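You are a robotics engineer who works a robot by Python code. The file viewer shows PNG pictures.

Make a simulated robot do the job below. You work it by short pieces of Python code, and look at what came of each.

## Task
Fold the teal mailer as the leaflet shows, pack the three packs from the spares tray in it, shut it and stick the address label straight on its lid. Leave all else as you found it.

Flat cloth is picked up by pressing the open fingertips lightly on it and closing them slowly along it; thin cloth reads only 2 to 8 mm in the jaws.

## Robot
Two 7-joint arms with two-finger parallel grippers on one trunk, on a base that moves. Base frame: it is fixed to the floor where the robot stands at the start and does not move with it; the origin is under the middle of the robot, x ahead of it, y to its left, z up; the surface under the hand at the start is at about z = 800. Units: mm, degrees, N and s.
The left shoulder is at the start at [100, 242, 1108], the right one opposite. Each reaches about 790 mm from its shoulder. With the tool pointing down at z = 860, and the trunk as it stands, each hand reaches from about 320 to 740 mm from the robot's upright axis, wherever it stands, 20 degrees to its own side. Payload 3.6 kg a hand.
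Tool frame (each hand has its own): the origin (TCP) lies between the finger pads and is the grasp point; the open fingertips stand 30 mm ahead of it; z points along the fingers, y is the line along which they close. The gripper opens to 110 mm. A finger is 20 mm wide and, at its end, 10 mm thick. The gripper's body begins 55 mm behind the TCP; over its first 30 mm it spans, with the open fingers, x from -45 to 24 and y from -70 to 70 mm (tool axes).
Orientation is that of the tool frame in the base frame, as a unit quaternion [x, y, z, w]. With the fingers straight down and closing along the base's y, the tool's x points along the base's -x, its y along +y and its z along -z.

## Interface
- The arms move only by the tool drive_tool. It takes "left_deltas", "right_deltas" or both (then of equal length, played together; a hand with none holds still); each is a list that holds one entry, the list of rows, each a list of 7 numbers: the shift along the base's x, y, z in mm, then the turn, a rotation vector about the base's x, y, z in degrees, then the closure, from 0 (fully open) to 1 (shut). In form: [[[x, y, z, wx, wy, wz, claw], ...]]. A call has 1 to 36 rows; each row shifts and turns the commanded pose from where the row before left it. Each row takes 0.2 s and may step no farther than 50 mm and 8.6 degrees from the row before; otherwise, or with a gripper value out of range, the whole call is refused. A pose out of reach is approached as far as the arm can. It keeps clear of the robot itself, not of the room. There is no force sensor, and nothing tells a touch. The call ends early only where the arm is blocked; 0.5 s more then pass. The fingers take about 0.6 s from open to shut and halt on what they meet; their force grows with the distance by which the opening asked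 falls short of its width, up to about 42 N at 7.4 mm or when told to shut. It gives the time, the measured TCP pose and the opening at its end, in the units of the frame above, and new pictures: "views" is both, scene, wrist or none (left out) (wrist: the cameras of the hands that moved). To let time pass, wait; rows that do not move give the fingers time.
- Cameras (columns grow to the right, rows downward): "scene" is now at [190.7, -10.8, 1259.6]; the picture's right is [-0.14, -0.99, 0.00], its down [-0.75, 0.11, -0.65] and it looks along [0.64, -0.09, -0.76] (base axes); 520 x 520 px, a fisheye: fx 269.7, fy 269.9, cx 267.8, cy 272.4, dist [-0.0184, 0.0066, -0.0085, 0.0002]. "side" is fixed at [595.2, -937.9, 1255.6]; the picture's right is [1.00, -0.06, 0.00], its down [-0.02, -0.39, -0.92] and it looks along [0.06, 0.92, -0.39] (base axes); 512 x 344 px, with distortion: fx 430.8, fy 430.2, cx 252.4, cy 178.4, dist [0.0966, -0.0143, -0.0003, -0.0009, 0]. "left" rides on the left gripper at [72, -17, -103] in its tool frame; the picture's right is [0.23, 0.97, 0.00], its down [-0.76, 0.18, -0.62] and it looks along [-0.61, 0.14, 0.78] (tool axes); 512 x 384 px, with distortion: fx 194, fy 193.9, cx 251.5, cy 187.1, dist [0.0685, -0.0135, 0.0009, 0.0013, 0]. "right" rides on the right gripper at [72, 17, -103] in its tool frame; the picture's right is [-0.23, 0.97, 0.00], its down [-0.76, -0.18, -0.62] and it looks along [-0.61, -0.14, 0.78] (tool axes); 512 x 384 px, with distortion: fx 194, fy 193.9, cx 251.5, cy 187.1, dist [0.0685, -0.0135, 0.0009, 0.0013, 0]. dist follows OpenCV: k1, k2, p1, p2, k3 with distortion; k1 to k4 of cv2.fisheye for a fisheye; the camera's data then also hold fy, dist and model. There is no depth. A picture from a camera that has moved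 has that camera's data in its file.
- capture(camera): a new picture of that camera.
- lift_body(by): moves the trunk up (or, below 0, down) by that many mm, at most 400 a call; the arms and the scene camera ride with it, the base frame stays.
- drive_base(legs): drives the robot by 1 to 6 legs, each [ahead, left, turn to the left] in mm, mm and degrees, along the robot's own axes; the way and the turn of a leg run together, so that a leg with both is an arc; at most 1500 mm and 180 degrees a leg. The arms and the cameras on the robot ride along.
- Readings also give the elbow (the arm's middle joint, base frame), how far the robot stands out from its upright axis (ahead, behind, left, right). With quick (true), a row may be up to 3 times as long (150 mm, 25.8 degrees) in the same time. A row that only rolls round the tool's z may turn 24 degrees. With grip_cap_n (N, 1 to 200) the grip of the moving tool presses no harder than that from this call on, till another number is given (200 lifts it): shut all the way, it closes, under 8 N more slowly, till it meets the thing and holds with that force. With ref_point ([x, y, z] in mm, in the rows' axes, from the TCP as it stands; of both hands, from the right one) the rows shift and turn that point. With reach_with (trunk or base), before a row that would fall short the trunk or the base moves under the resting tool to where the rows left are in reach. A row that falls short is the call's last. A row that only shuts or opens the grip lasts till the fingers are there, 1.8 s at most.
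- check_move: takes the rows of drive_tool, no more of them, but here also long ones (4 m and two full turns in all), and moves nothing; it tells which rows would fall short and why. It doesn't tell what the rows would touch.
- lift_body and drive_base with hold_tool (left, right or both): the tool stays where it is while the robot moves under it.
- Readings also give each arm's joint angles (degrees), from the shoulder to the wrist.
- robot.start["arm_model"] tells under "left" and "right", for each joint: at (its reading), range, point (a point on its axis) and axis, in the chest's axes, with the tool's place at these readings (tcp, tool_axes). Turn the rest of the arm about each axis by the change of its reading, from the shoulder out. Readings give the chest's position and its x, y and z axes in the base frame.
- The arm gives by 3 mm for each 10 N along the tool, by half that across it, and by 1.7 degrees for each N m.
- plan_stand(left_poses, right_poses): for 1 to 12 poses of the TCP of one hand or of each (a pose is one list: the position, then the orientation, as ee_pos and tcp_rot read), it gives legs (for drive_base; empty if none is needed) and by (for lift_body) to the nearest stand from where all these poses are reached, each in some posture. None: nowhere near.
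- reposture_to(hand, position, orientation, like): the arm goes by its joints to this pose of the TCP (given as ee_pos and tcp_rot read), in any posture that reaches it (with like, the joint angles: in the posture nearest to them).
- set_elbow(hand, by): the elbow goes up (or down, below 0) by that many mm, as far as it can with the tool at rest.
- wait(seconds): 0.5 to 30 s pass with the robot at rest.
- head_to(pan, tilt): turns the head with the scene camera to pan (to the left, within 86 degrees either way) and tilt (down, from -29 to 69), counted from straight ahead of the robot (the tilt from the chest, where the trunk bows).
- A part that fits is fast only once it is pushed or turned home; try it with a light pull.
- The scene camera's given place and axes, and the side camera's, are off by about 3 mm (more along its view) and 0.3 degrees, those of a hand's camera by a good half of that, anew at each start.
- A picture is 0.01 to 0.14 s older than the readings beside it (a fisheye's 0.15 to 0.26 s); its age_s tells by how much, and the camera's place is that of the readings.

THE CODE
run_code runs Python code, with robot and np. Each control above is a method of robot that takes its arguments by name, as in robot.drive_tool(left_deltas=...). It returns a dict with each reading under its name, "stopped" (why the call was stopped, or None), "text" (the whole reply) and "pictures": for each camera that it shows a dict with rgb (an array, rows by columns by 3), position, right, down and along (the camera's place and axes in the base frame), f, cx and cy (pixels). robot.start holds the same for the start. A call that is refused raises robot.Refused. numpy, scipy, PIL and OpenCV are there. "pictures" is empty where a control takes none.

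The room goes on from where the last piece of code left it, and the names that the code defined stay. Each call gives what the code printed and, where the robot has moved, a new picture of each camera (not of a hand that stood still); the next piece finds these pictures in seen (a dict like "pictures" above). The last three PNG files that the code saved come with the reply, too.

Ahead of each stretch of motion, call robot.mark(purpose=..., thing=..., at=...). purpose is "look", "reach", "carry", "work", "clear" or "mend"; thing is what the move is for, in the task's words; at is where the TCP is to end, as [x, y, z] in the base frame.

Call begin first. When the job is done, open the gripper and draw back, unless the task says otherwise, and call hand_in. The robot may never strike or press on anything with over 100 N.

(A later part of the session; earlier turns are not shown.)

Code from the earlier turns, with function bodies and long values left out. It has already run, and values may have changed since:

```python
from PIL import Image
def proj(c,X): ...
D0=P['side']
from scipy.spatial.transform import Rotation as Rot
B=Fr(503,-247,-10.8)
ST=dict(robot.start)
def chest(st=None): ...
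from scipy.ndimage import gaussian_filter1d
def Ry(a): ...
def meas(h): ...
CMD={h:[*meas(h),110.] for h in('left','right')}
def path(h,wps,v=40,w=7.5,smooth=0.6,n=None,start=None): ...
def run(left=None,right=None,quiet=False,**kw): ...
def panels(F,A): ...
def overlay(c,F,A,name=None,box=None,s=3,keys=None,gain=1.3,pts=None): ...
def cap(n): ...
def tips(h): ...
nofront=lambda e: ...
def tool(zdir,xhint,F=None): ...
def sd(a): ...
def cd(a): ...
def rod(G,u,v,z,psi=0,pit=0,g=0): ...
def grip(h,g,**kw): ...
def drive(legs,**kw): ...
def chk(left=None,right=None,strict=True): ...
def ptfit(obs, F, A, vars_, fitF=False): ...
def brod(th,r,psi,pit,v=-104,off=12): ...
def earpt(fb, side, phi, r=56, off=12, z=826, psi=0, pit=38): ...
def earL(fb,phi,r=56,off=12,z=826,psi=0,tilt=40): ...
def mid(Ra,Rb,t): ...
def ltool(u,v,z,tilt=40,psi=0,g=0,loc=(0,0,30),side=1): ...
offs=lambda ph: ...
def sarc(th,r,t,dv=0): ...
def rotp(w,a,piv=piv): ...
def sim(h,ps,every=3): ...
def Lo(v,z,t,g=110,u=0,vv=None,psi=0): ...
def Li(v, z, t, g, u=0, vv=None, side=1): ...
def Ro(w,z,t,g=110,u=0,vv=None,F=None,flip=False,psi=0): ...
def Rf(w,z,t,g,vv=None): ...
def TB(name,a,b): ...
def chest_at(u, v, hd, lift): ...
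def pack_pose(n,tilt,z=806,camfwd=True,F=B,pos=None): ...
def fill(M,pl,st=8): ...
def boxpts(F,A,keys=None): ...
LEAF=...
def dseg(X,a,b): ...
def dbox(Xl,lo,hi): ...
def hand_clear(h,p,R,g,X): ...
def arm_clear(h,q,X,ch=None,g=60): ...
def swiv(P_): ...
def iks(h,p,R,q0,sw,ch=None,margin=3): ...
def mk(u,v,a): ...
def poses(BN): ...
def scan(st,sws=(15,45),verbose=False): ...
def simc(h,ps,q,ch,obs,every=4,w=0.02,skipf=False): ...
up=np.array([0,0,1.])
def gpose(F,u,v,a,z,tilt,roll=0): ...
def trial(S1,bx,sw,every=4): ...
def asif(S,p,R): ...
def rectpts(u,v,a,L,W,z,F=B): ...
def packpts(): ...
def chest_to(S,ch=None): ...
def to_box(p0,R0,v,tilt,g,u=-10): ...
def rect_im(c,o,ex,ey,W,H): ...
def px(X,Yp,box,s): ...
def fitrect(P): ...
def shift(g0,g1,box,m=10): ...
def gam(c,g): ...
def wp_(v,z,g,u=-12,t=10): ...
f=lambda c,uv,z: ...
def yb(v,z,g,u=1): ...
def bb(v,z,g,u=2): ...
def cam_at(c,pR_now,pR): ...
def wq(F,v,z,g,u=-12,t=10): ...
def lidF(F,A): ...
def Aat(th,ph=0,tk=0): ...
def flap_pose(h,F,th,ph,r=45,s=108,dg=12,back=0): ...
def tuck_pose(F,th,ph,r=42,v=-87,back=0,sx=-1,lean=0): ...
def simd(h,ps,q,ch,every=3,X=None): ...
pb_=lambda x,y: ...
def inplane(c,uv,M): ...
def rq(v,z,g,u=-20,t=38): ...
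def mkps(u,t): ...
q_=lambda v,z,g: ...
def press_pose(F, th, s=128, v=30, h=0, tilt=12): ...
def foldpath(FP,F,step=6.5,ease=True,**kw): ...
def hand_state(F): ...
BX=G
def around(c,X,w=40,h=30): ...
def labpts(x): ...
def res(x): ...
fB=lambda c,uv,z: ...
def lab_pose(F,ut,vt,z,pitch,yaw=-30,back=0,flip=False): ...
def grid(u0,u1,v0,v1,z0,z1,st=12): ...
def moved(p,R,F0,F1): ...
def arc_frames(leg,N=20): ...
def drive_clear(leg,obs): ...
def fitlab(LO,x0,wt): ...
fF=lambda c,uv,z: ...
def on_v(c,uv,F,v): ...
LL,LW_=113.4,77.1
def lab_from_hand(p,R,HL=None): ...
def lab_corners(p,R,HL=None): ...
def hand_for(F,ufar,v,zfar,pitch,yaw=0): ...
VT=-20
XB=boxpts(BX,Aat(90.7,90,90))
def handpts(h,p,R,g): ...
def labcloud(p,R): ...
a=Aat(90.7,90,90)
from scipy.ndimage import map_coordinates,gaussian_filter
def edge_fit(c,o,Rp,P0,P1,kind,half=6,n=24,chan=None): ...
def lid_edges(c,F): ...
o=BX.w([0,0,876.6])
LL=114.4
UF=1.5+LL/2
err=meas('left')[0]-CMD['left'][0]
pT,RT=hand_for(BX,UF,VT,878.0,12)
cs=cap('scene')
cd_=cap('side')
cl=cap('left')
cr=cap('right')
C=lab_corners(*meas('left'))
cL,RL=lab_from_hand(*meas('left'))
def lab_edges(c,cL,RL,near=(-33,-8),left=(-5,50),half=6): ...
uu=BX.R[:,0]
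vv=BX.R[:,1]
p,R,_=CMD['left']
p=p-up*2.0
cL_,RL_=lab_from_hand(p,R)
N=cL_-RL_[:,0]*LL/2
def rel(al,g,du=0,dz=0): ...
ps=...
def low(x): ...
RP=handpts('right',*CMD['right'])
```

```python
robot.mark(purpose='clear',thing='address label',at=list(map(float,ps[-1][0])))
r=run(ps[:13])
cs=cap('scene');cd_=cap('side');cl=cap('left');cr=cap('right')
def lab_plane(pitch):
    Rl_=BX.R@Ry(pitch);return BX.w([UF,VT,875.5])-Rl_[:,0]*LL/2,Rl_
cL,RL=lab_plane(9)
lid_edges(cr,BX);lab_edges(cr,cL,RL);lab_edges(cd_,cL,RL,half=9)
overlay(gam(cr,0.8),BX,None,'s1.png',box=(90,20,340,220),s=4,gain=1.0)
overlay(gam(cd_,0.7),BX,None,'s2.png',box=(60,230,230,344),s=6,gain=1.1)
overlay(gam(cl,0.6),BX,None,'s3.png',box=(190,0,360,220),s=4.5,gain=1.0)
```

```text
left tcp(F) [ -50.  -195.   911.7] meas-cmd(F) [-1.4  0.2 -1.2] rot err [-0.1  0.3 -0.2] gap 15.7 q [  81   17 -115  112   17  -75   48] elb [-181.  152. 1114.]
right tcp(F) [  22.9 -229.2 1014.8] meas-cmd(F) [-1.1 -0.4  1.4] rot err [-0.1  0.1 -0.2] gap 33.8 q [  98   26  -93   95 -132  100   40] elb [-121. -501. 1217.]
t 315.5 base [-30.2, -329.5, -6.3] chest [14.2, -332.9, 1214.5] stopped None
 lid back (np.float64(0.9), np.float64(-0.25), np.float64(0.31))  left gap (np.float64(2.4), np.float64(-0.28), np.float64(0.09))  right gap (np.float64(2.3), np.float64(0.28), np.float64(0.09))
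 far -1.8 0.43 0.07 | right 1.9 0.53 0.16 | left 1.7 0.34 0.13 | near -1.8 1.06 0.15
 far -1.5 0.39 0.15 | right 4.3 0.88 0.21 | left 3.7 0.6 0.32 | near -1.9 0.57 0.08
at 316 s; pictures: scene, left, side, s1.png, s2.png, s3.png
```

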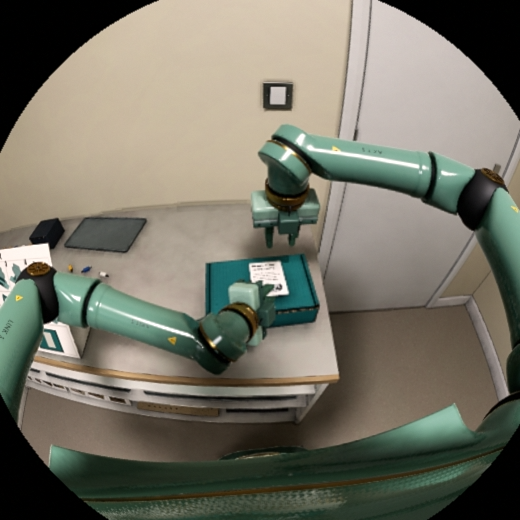

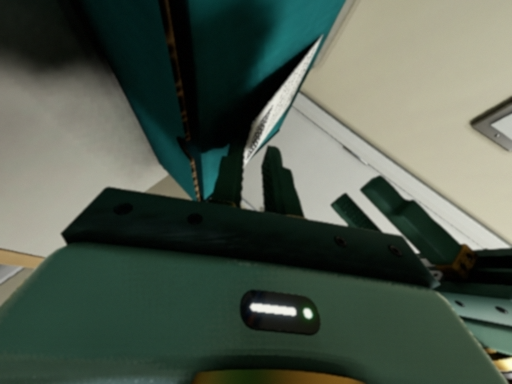

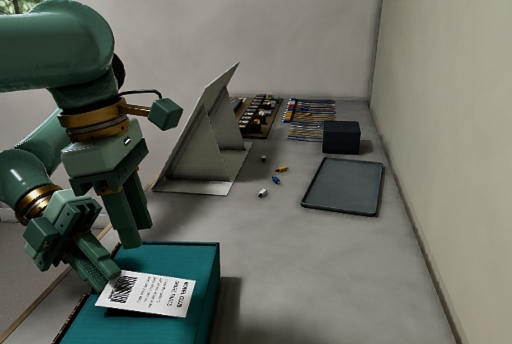

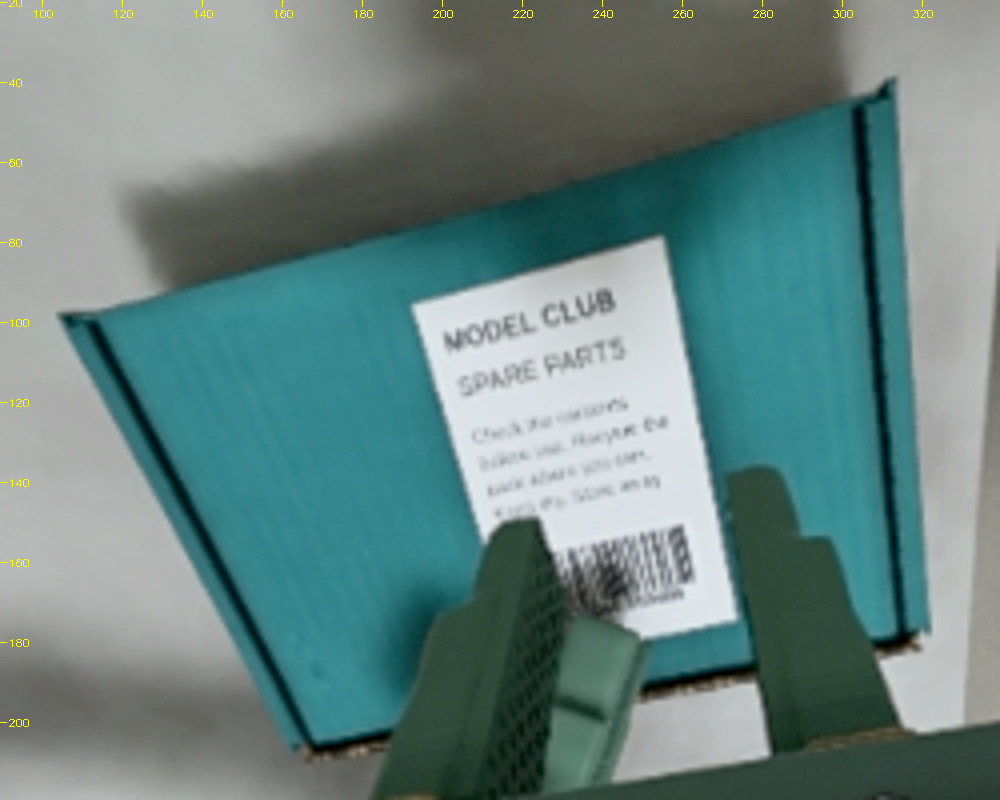

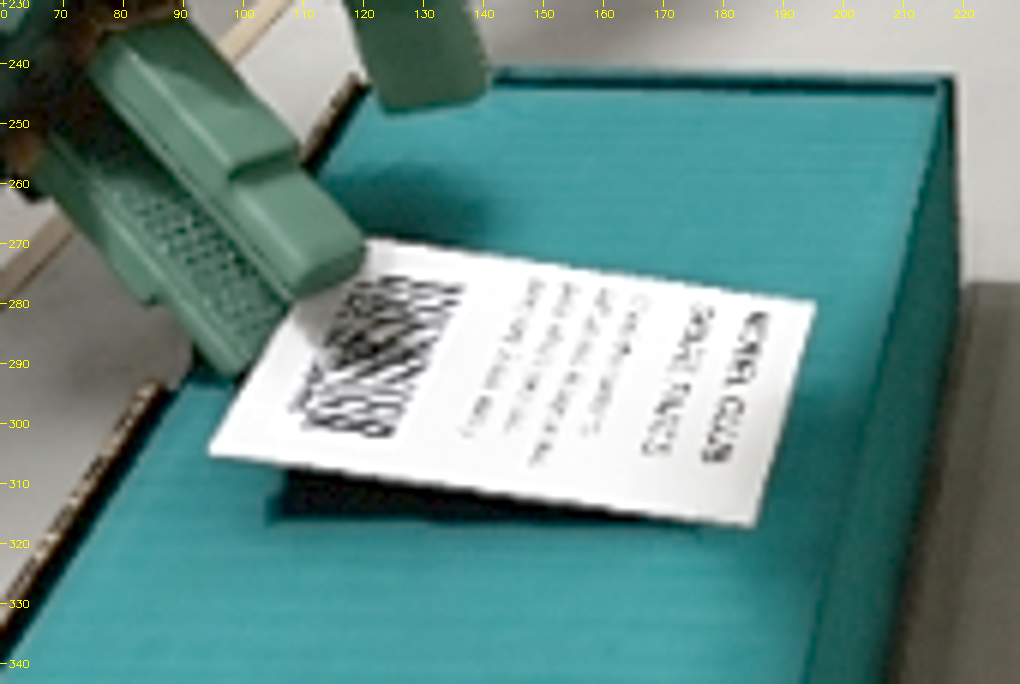

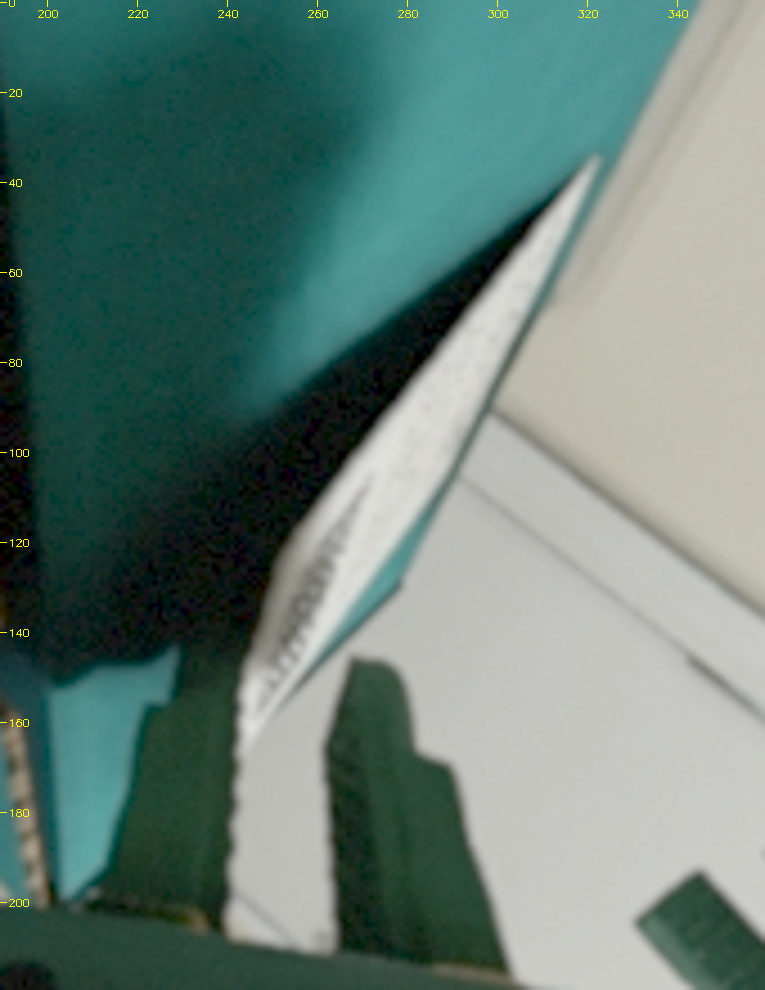

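```python
rest=B.w([-45,10,1000]);Rrest=ps[-1][1]
ps2=ps[13:]+path('left',[(ps[-1][0]+up*40-uu*12+vv*30,Rrest,24,24),(rest,Rrest,50)],v=36,start=ps[-1])
simc('left',ps2,np.array(ST['left_joint angles']),chest(),{'box':XB,'leaf':LEAF},every=4)
print([round(min(hand_clear('left',*x,RP).values())) for x in ps2])
chk(ps2)
robot.mark(purpose='clear',thing='address label',at=list(map(float,rest)))
r=run(ps2)
cs=cap('scene');cd_=cap('side');cl=cap('left');cr=cap('right')
cL,RL=lab_plane(-0.4)
lid_edges(cr,BX);lab_edges(cr,cL,RL);lab_edges(cd_,cL,RL,half=9,near=(-33,33),left=(-48,50))
overlay(gam(cr,0.8),BX,None,'s1.png',box=(90,20,340,220),s=4,gain=1.0)
overlay(gam(cd_,0.7),BX,None,'s2.png',box=(60,230,230,344),s=6,gain=1.1)
overlay(gam(cs,0.8),BX,None,'s3.png',box=(190,235,340,345),s=7,gain=1.1)
```

```text
0 [ -53. -196.  913.] [  80   16 -115  112   17  -76   48] e0 d383 sw3 elb [-180.  152. 1112.]  box:fing 5 leaf:up 164
4 [ -77. -197.  921.] [  79   17 -114  117   19  -82   49] e0 d363 sw1 elb [-183.  154. 1106.]  box:fing 13 leaf:up 163
8 [ -81. -132.  969.] [  87   30 -114  130   21  -80   46] e0 d305 sw5 elb [-200.  222. 1149.]  box:fing 55 leaf:up 166
12 [-48.  -3. 997.] [ 100   55 -121  132   12  -49   33] e0 d297 sw14 elb [-287.  325. 1206.]  box:fing 88 leaf:cam 147
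13 [ -45.   10. 1000.] [ 101   58 -122  132   12  -46   31] e0 d299 sw15 elb [-298.  332. 1210.]  box:fing 96 leaf:cam 135
worst {'box': (6, 'fing', 2), 'leaf': (135, 'cam', 13)}
[77, 80, 84, 87, 86, 82, 77, 76, 80, 95, 111, 134, 158, 170]
check: 14 every row is in reach
left tcp(F) [-46.4  11.3 999.5] meas-cmd(F) [-1.4  1.3 -0.5] rot err [-0.1  0.1 -0.2] gap 49.6 q [ 101   58 -122  132   11  -46   31] elb [-301.  336. 1205.]
right tcp(F) [  22.8 -228.9 1014.8] meas-cmd(F) [-1.2 -0.2  1.4] rot err [-0.1  0.1 -0.2] gap 33.8 q [  98   26  -93   95 -132  101   40] elb [-123. -501. 1218.]
t 319.0 base [-30.2, -329.5, -6.3] chest [13.7, -333.2, 1213.8] stopped None
 lid back (np.float64(0.9), np.float64(-0.26), np.float64(0.27))  left gap (np.float64(2.3), np.float64(-0.23), np.float64(0.07))  right gap (np.float64(2.2), np.float64(0.26), np.float64(0.1))
 far -1.9 0.16 0.07 | right 2.3 0.21 0.11 | left 1.9 -0.07 0.11 | near -1.7 0.99 0.17
 far -1.6 -0.04 0.11 | right 5.0 0.39 0.23 | left 4.2 -0.27 0.37 | near -1.4 0.02 0.16
at 319 s; pictures: scene, left, side, s1.png, s2.png, s3.png
```

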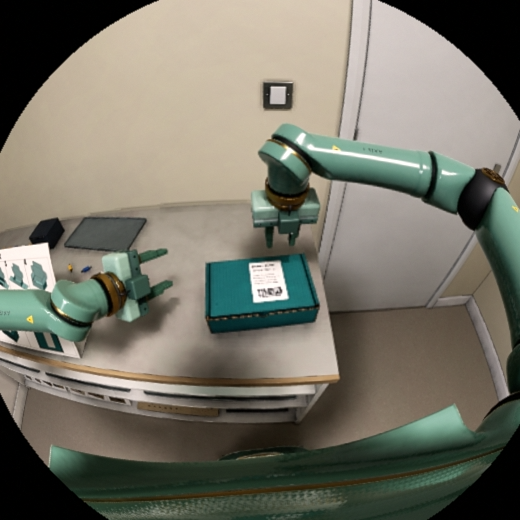

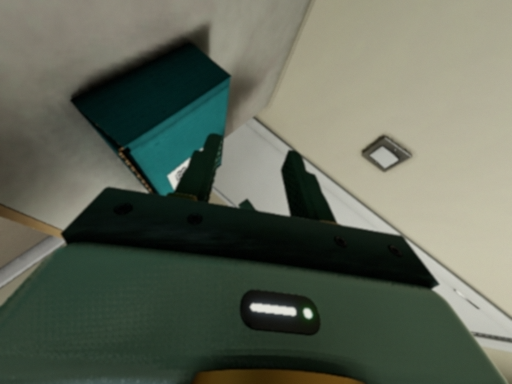

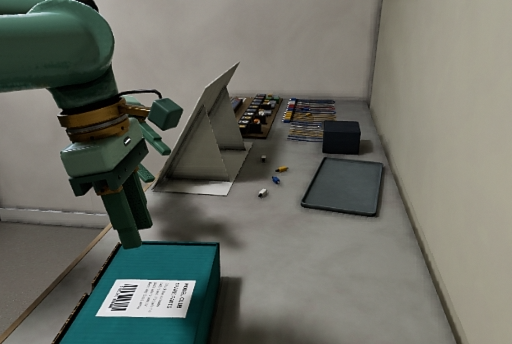

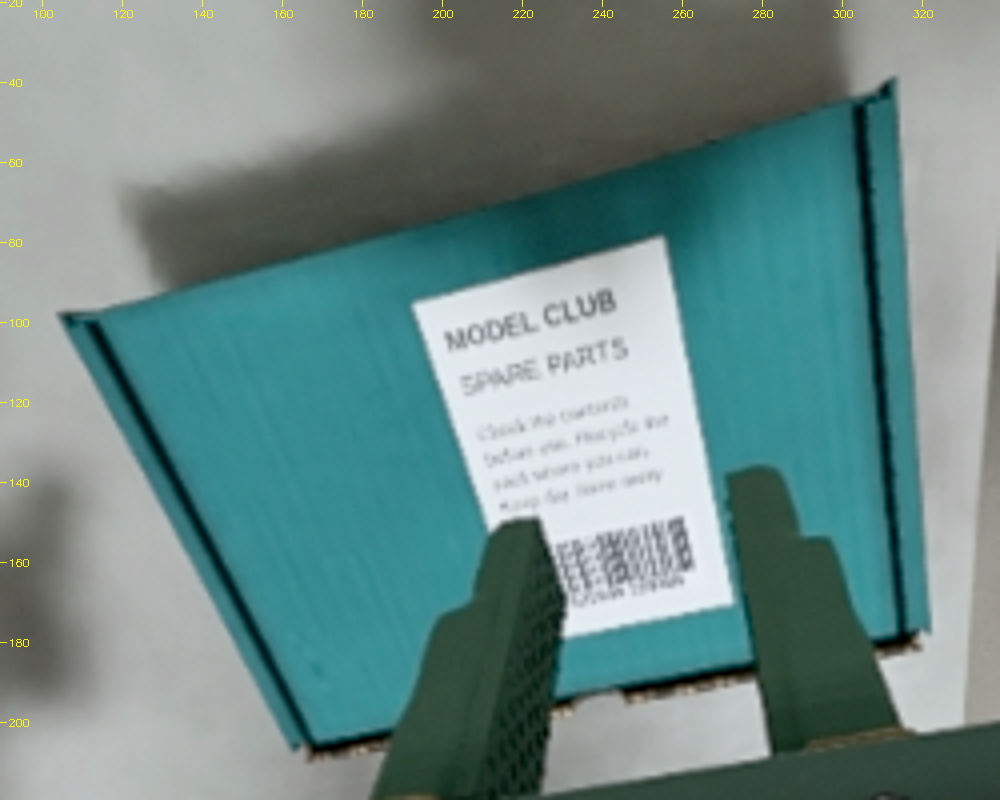

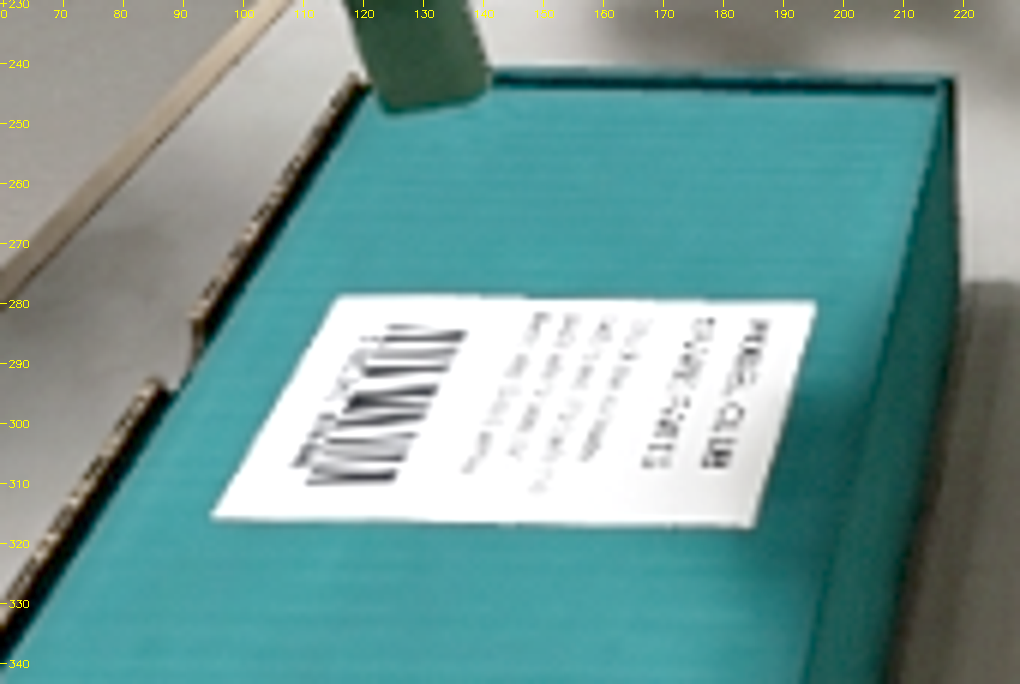

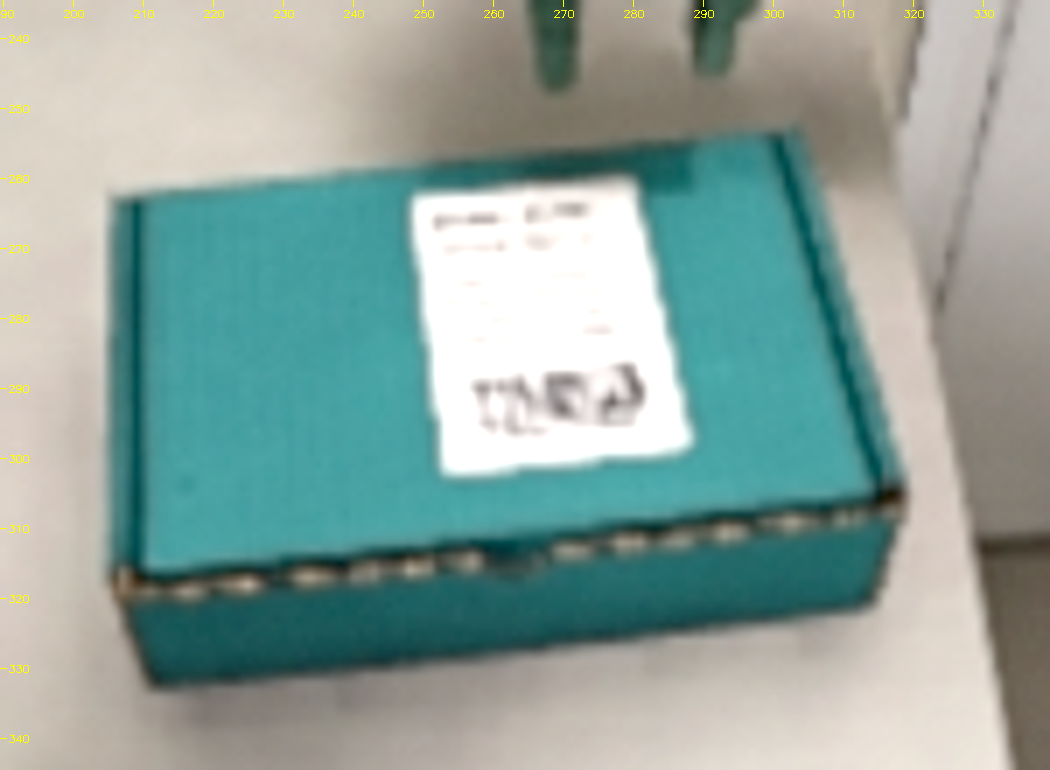

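```python
PP=lambda u,z,g=34:list(gpose(BX,u,VT,0,z,1.5))+[g]
ps=path('right',[tuple(PP(42,895))+(26,),tuple(PP(42,880))+(9,),tuple(PP(42,871.5))+(4,)],v=26)
ps+=[ps[-1]]
simc('right',ps,np.array(ST['right_joint angles']),chest(),{},every=5)
chk(right=ps)
robot.mark(purpose='work',thing='address label',at=list(map(float,ps[-1][0])))
r=run(right=ps)
print(BX.l(tips('right')).round(1)[[0,1,5,6]])
cd_=cap('side');cr=cap('right')
overlay(gam(cr,0.8),BX,None,'s1.png',s=2,gain=1.0)
overlay(gam(cd_,0.7),BX,None,'s2.png',box=(60,230,230,344),s=6,gain=1.1)
```

```text
0 [  27. -226. 1005.] [  97   25  -93   93 -132  100   39] e0 d457 sw1 elb [-123. -495. 1208.] 
5 [  59. -201.  918.] [  88   12  -94   66 -126   95   26] e0 d535 sw0 elb [-117. -429. 1158.] 
10 [  60. -201.  902.] [  86   12  -94   64 -127   94   26] e0 d539 sw0 elb [-119. -426. 1149.] 
worst {}
check: 11 every row is in reach
left tcp(F) [-46.9  11.1 999.5] meas-cmd(F) [-1.9  1.1 -0.5] rot err [-0.2 -0.1 -0.2] gap 49.6 q [ 101   58 -122  132   11  -46   31] elb [-301.  336. 1205.]
right tcp(F) [  59.3 -200.8  905.8] meas-cmd(F) [-0.2  0.2  4. ] rot err [ 0.1 -0.1 -0.1] gap 33.8 q [  87   12  -95   65 -126   94   27] elb [-119. -429. 1152.]
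t 321.3 base [-30.2, -329.5, -6.3] chest [13.2, -334.4, 1212.7] stopped None
[[ 51.8 -36.6 876.1]
 [ 31.8 -36.6 875.5]
 [ 51.9  -2.8 876.1]
 [ 31.9  -2.8 875.6]]
at 321 s; pictures: scene, right, side, s1.png, s2.png
```

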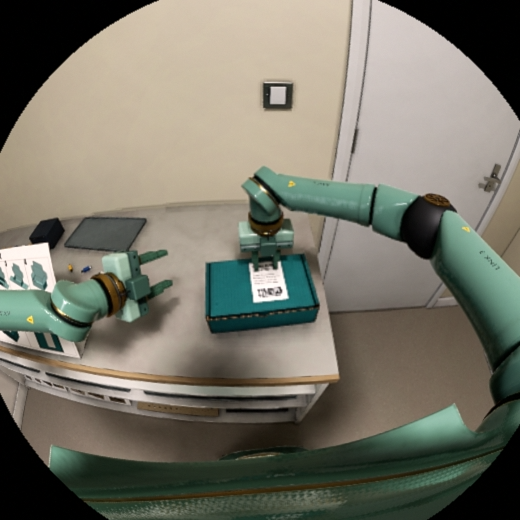

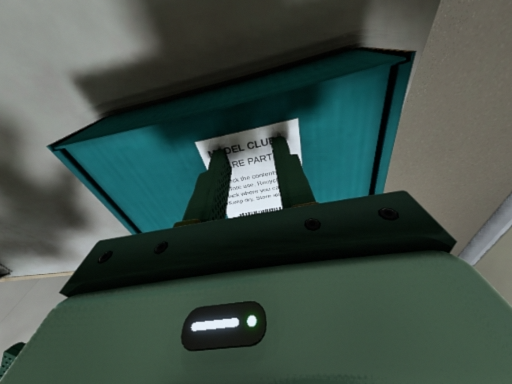

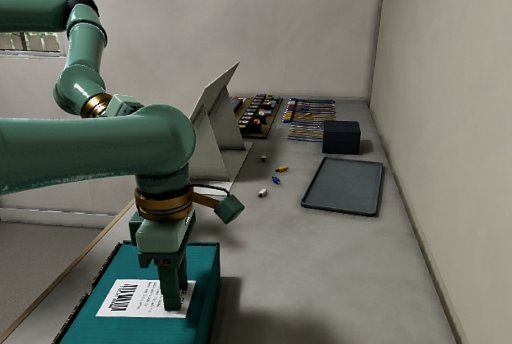

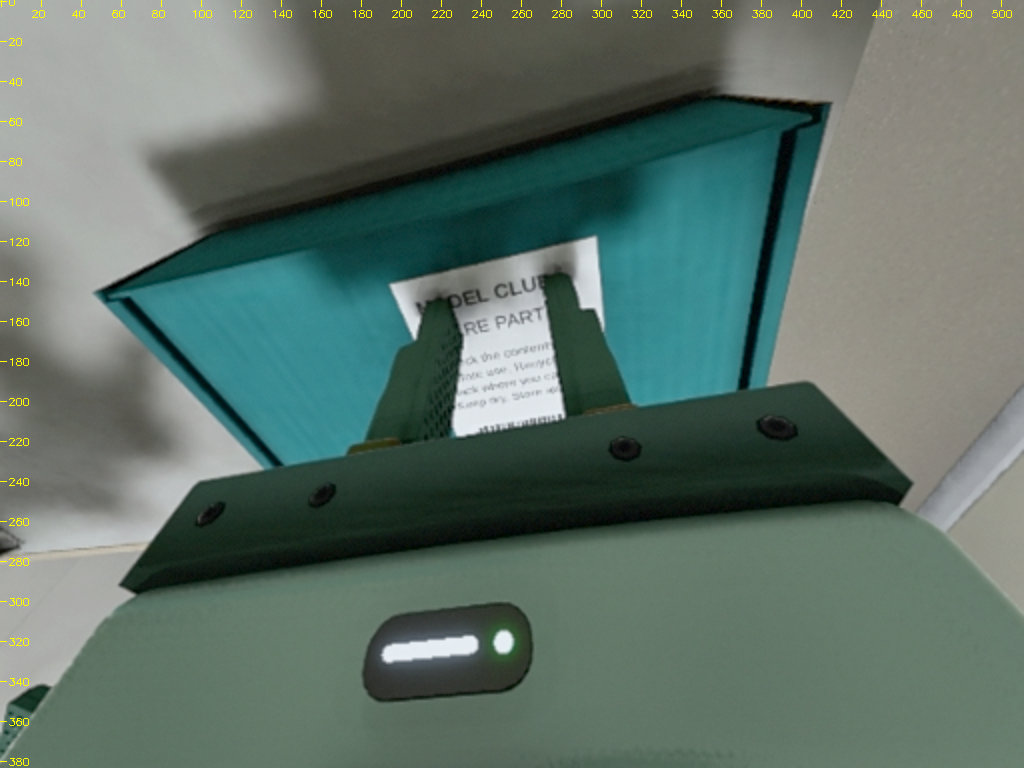

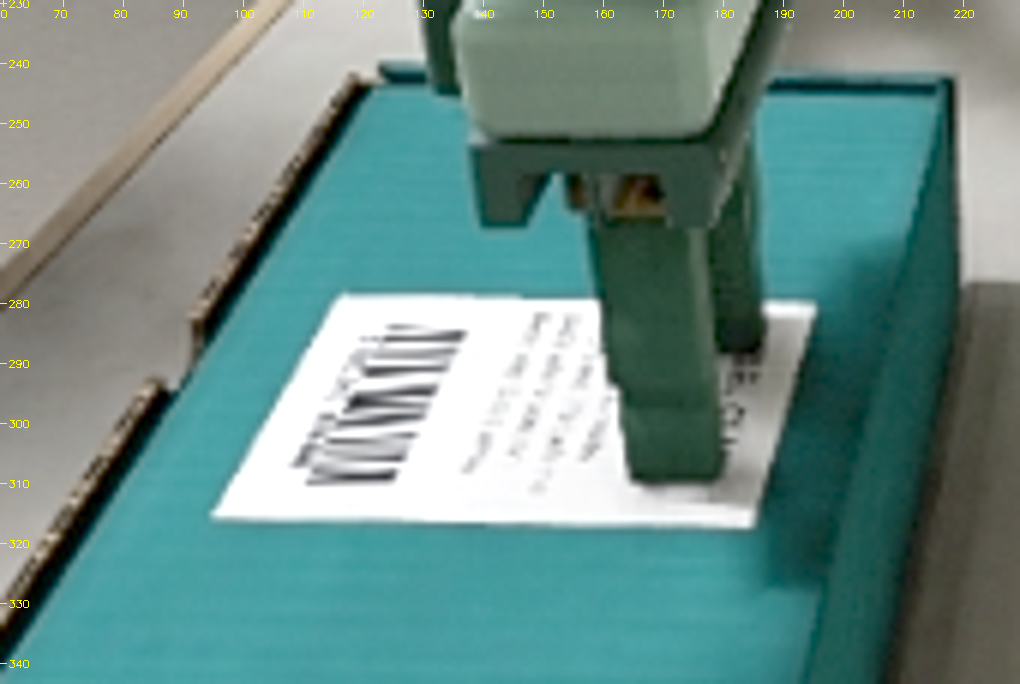

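```python
def dab(u0,u1,z):
    return [PP(u0,878),PP(u0+(u1-u0)*0.1,885),PP((u0+u1)/2,888),PP(u1-(u1-u0)*0.08,885),PP(u1,880),PP(u1,875),PP(u1,z+1),PP(u1,z),PP(u1,z),PP(u1,z)]
ps=dab(42,3,870.5)
robot.mark(purpose='work',thing='address label',at=list(map(float,ps[-1][0])))
r=run(right=ps,quiet=True);e=meas('right')[0]-CMD['right'][0];print('middle',e@BX.R,BX.l(tips('right'))[:,2].min())
ps=dab(3,-37,869.5)
robot.mark(purpose='work',thing='address label',at=list(map(float,ps[-1][0])))
r=run(right=ps);print(BX.l(tips('right'))[:,2].min())
cd_=cap('side');cr=cap('right')
overlay(gam(cr,0.8),BX,None,'s1.png',s=2,gain=1.0)
overlay(gam(cd_,0.7),BX,None,'s2.png',box=(40,230,230,344),s=5.4,gain=1.1)
```

```text
middle [-0.4  0.2  3.4] 873.8315978491935
left tcp(F) [-46.7  10.7 999.4] meas-cmd(F) [-1.7  0.7 -0.6] rot err [-0.  -0.1 -0.2] gap 49.6 q [ 101   58 -122  132   11  -46   31] elb [-301.  336. 1205.]
right tcp(F) [ -18.4 -207.1  903.4] meas-cmd(F) [ 0.8 -0.3  3.6] rot err [ 0.  -0.3 -0.3] gap 33.9 q [  86   20  -96   90 -131   95   43] elb [-123. -471. 1149.]
t 325.5 base [-30.2, -329.5, -6.3] chest [13.3, -334.8, 1212.7] stopped None
873.0935292005588
at 326 s; pictures: scene, right, side, s1.png, s2.png
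```

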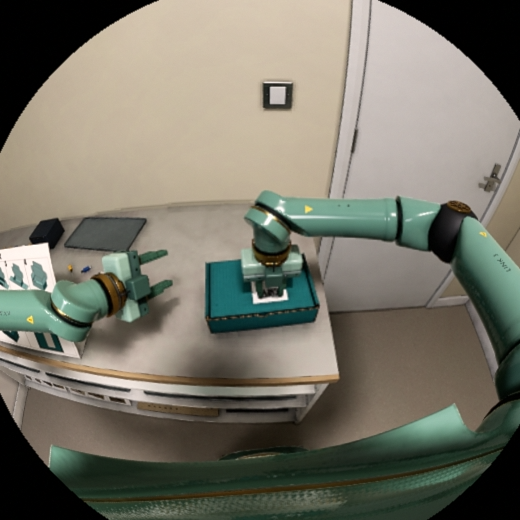

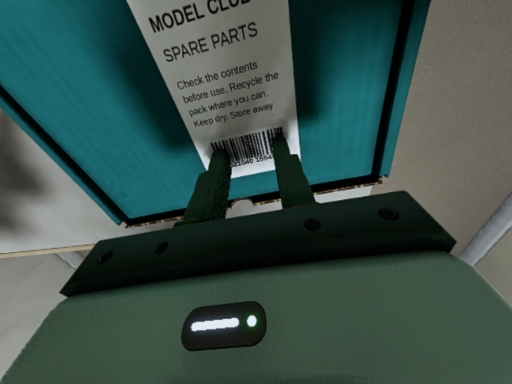

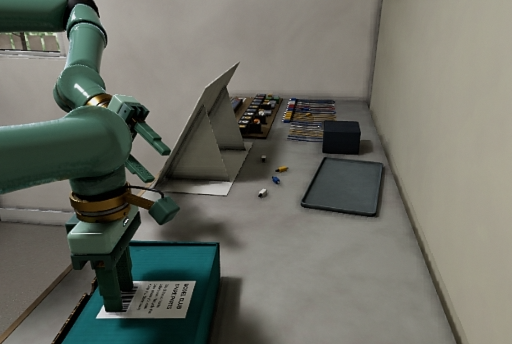

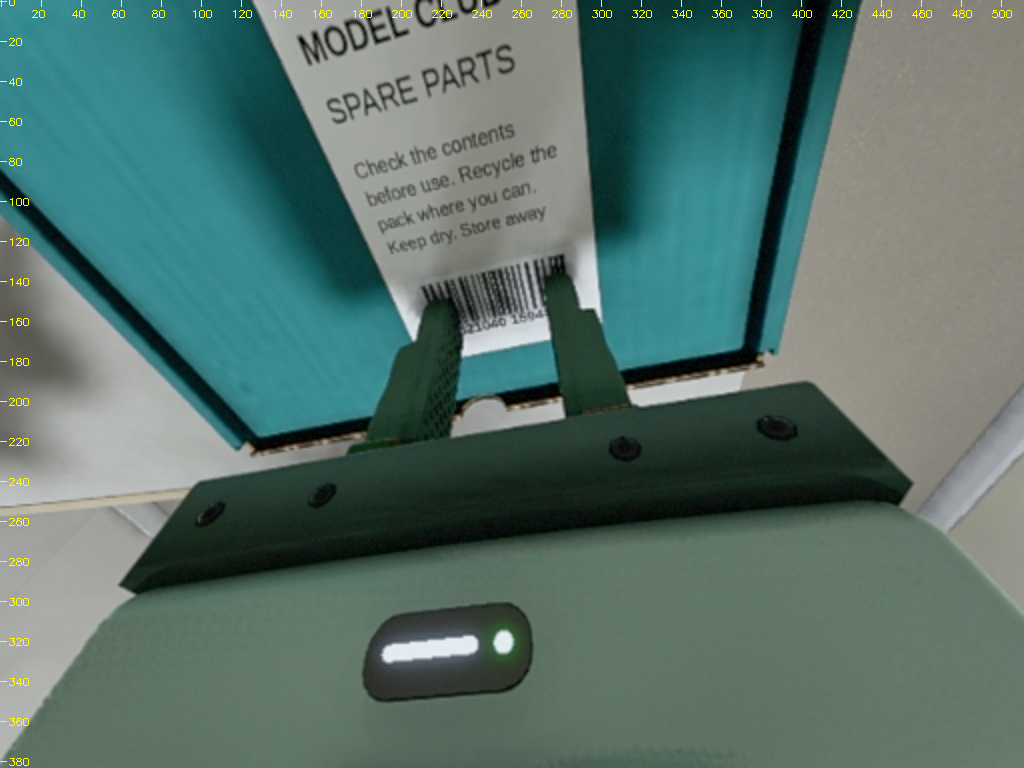

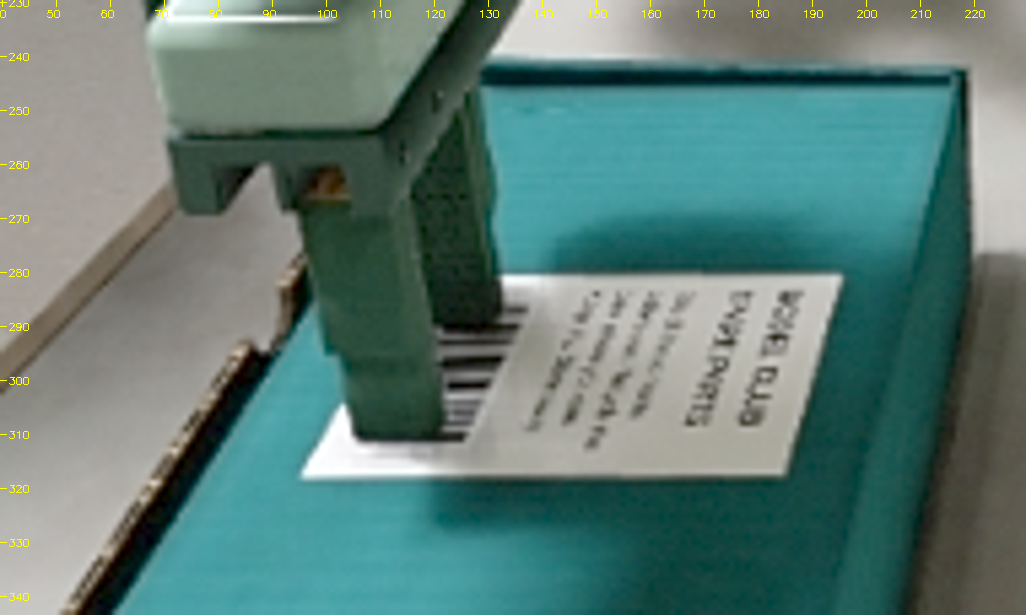

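```python
pf,Rf=gpose(BX,-25,-110,0,1020,10)
psR=path('right',[tuple(PP(-37,915,40))+(20,),(pf,Rf,110)],v=32)
psL=path('left',[(None,None,110)],n=len(psR))
chk(psL,psR)
robot.mark(purpose='clear',thing='address label',at=list(map(float,pf)))
r=run(psL,psR)
cs=cap('scene');cd_=cap('side');cl=cap('left');cr=cap('right')
cL,RL=lab_plane(-1.2)
lid_edges(cr,BX);lab_edges(cr,cL,RL,near=(-33,33),left=(-48,50));lab_edges(cd_,cL,RL,half=9,near=(-33,33),left=(-48,50))
overlay(gam(cr,0.8),BX,None,'s1.png',box=(40,20,330,220),s=3.6,gain=1.0)
overlay(gam(cd_,0.8),BX,None,'s2.png',box=(30,40,400,344),s=2.8,gain=1.1)
overlay(gam(cs,0.8),BX,None,'s3.png',box=(190,235,340,345),s=7,gain=1.1)
```

```text
check: 9 every row is in reach
left tcp(F) [-46.7   8.6 998.1] meas-cmd(F) [-1.7 -1.4 -1.9] rot err [-0.2 -0.  -0.2] gap 109.9 q [ 101   58 -122  132   11  -46   31] elb [-301.  336. 1205.]
right tcp(F) [  -5.4 -294.5 1052.6] meas-cmd(F) [-0.2  1.5  1.3] rot err [ 0.1 -0.1 -0. ] gap 109.7 q [ 103   38  -92  107 -127  104   37] elb [-149. -567. 1237.]
t 327.8 base [-30.2, -329.5, -6.3] chest [14.6, -333.9, 1213.6] stopped None
 lid back (np.float64(0.8), np.float64(0.01), np.float64(0.55))  left gap (np.float64(-2.3), np.float64(0.42), np.float64(0.12))  right gap (np.float64(-0.0), np.float64(0.18), np.float64(0.07))
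 far -2.4 0.09 0.06 | right -0.2 0.32 0.14 | left -1.3 0.33 0.08 | near -3.2 0.12 0.18
 far -1.7 -0.1 0.12 | right 3.8 0.58 0.06 | left 2.7 0.59 0.07 | near -2.4 0.04 0.14
at 328 s; pictures: scene, right, left, side, s1.png, s2.png, s3.png
```

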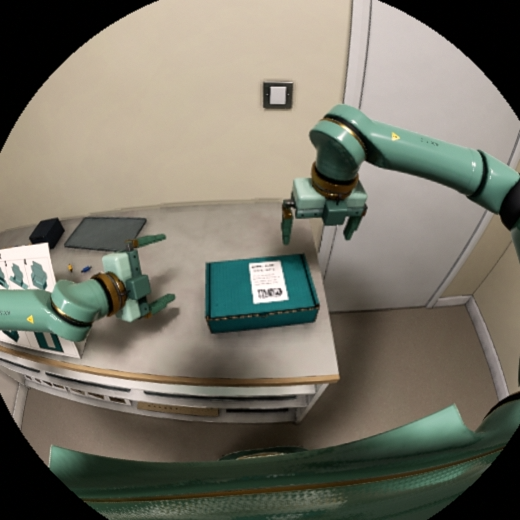

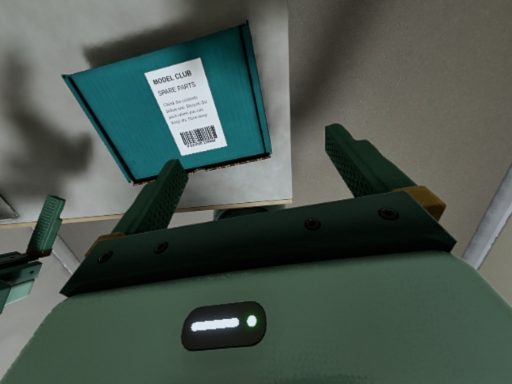

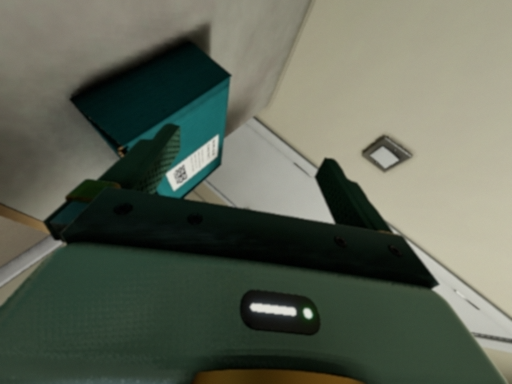

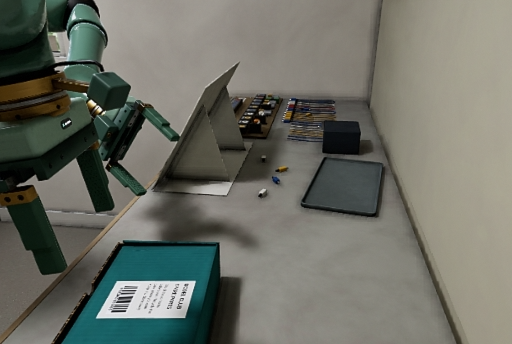

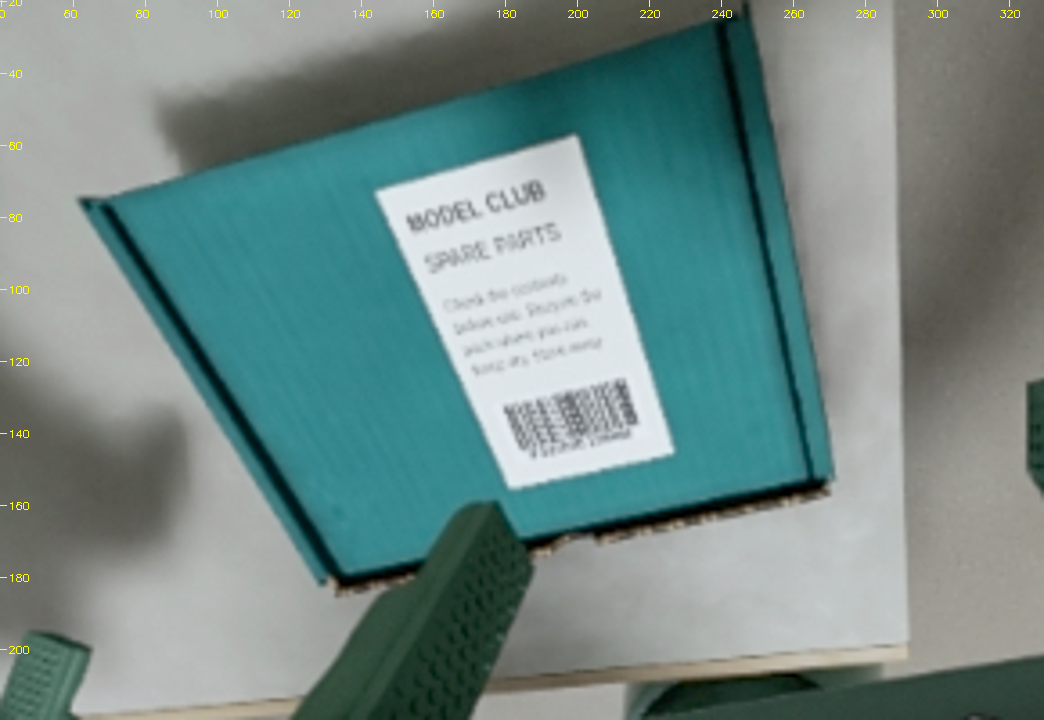

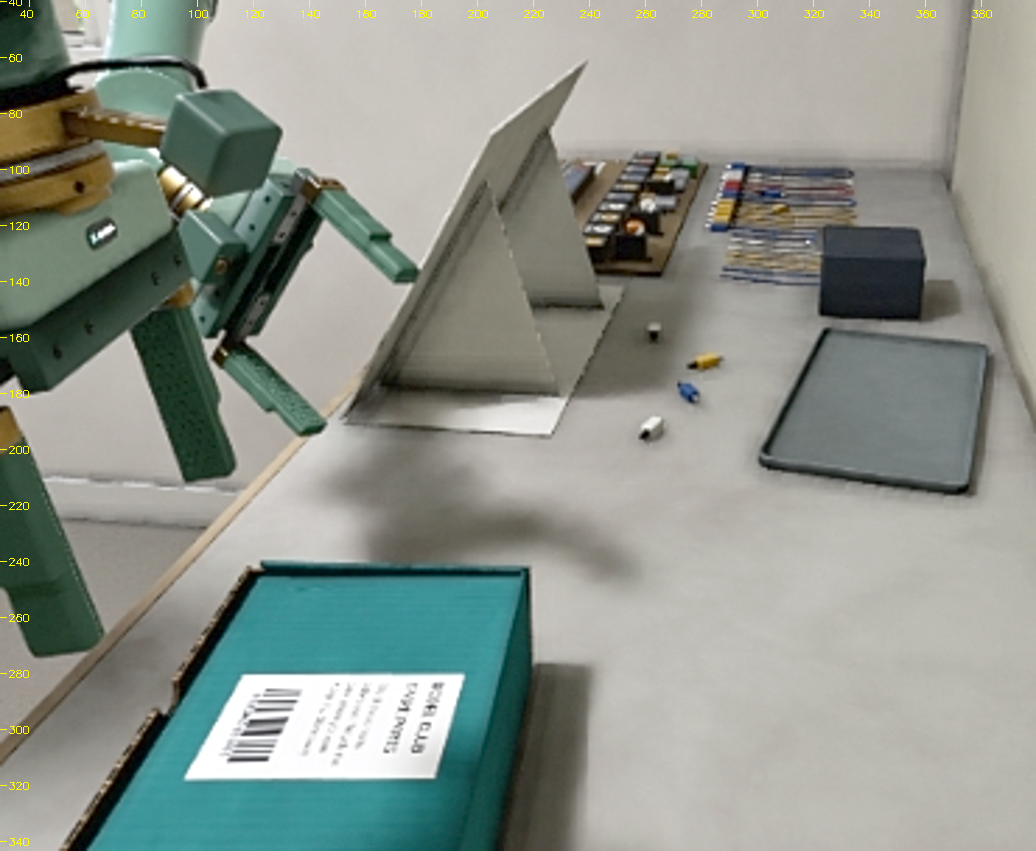

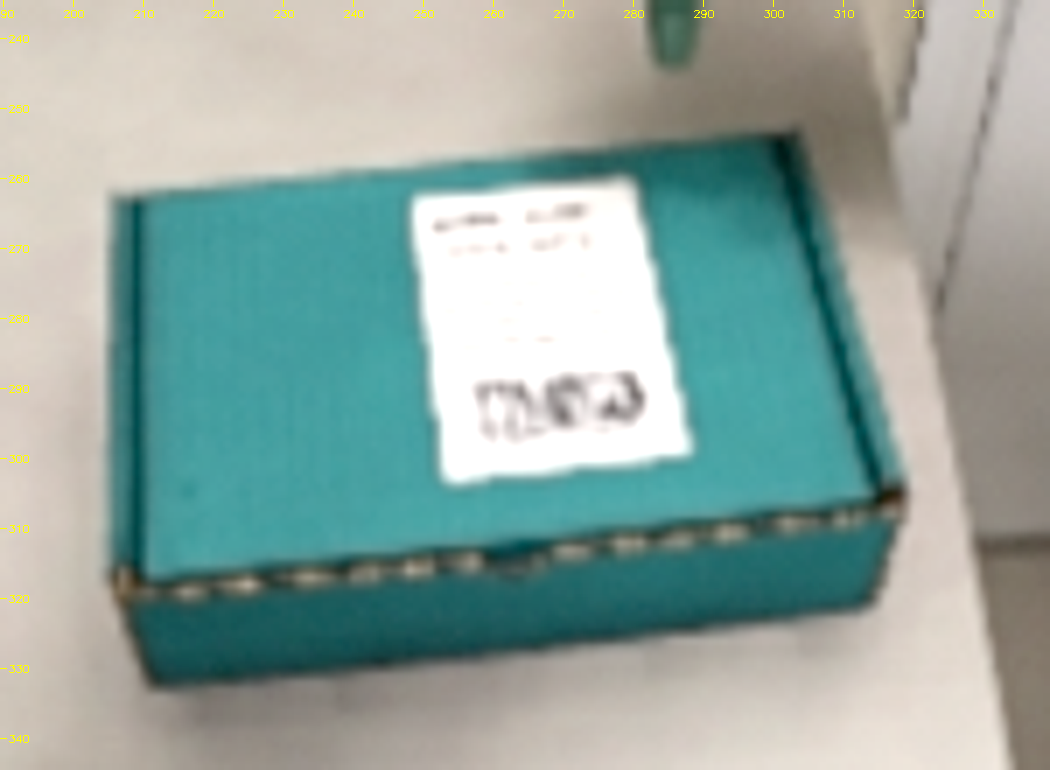

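```python
c0=cd_;r0_=cr
robot.wait(seconds=3)
cd_=cap('side');cr=cap('right')
lid_edges(cr,BX);lab_edges(cr,cL,RL,near=(-33,33),left=(-48,50));lab_edges(cd_,cL,RL,half=9,near=(-33,33),left=(-48,50))
b=(140,50,400,230)
Image.fromarray(np.vstack([overlay(D0,BX,None,None,box=b,s=3.5,gain=1.0),overlay(cd_,BX,None,None,box=b,s=3.5,gain=1.0)])).save('s1.png')
```

```text
lid back (np.float64(0.9), np.float64(0.03), np.float64(0.52))  left gap (np.float64(-2.3), np.float64(0.57), np.float64(0.12))  right gap (np.float64(-0.0), np.float64(0.17), np.float64(0.08))
 far -2.3 0.12 0.06 | right -0.3 0.19 0.07 | left -1.2 0.42 0.13 | near -3.1 0.05 0.19
 far -1.7 -0.1 0.13 | right 3.8 0.59 0.07 | left 2.7 0.58 0.07 | near -2.4 -0.03 0.15
at 331 s; pictures: scene, side, s1.png
```

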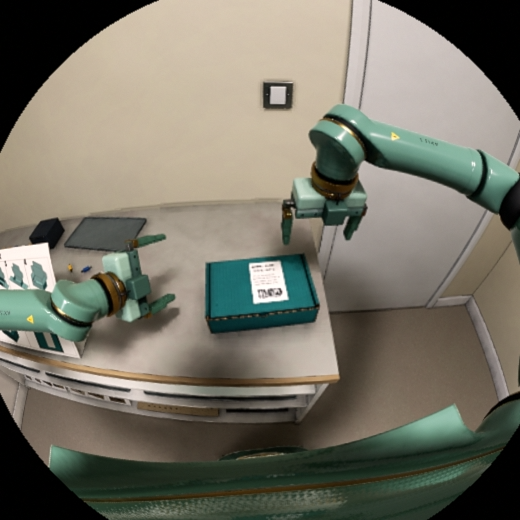

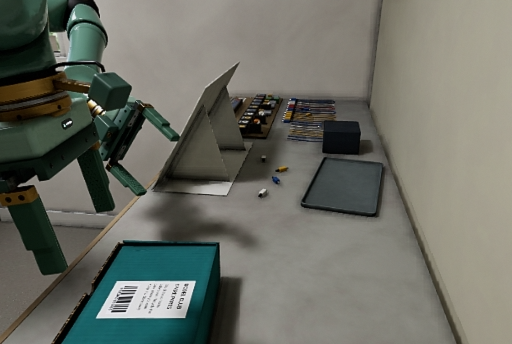

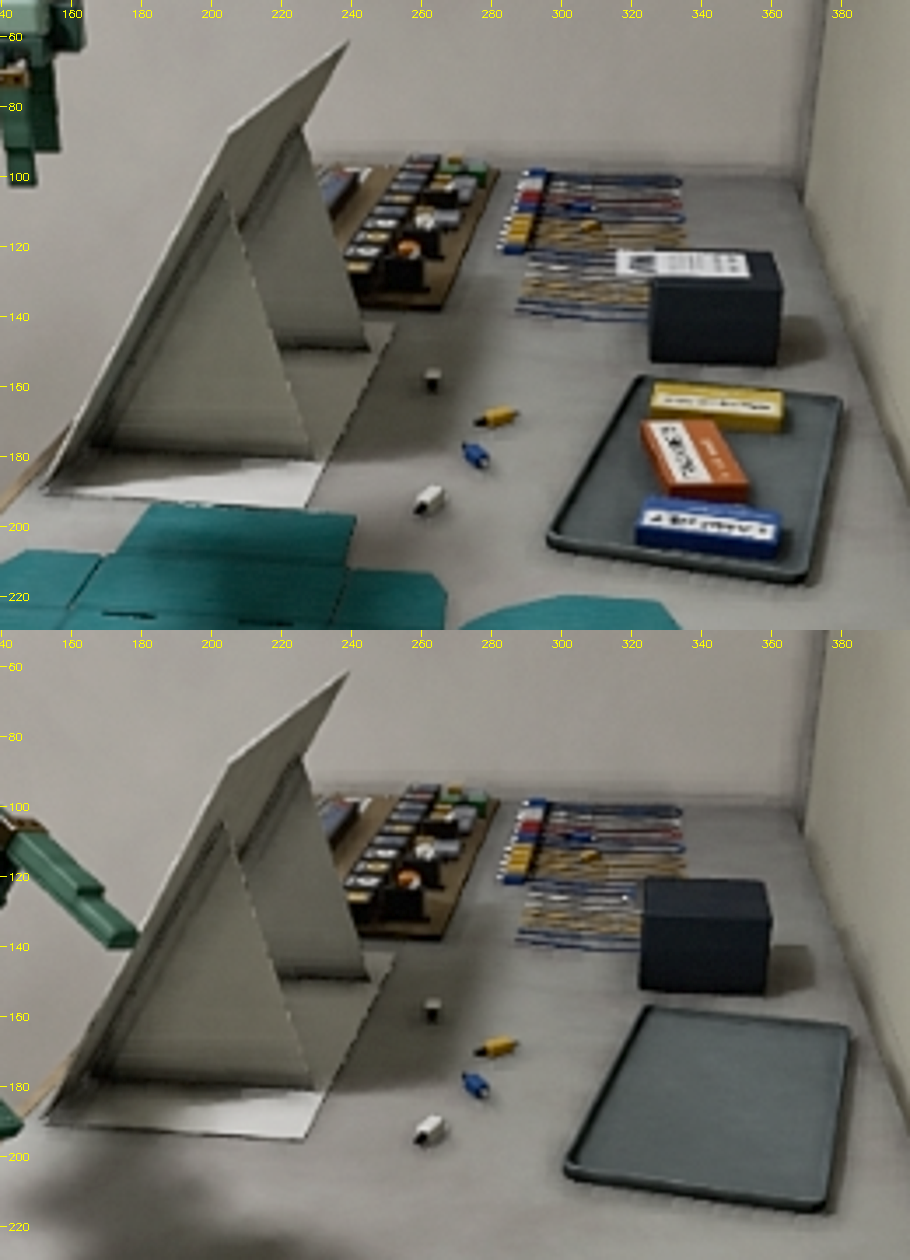

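Request:
hand_in()

```text
Handed in.
```

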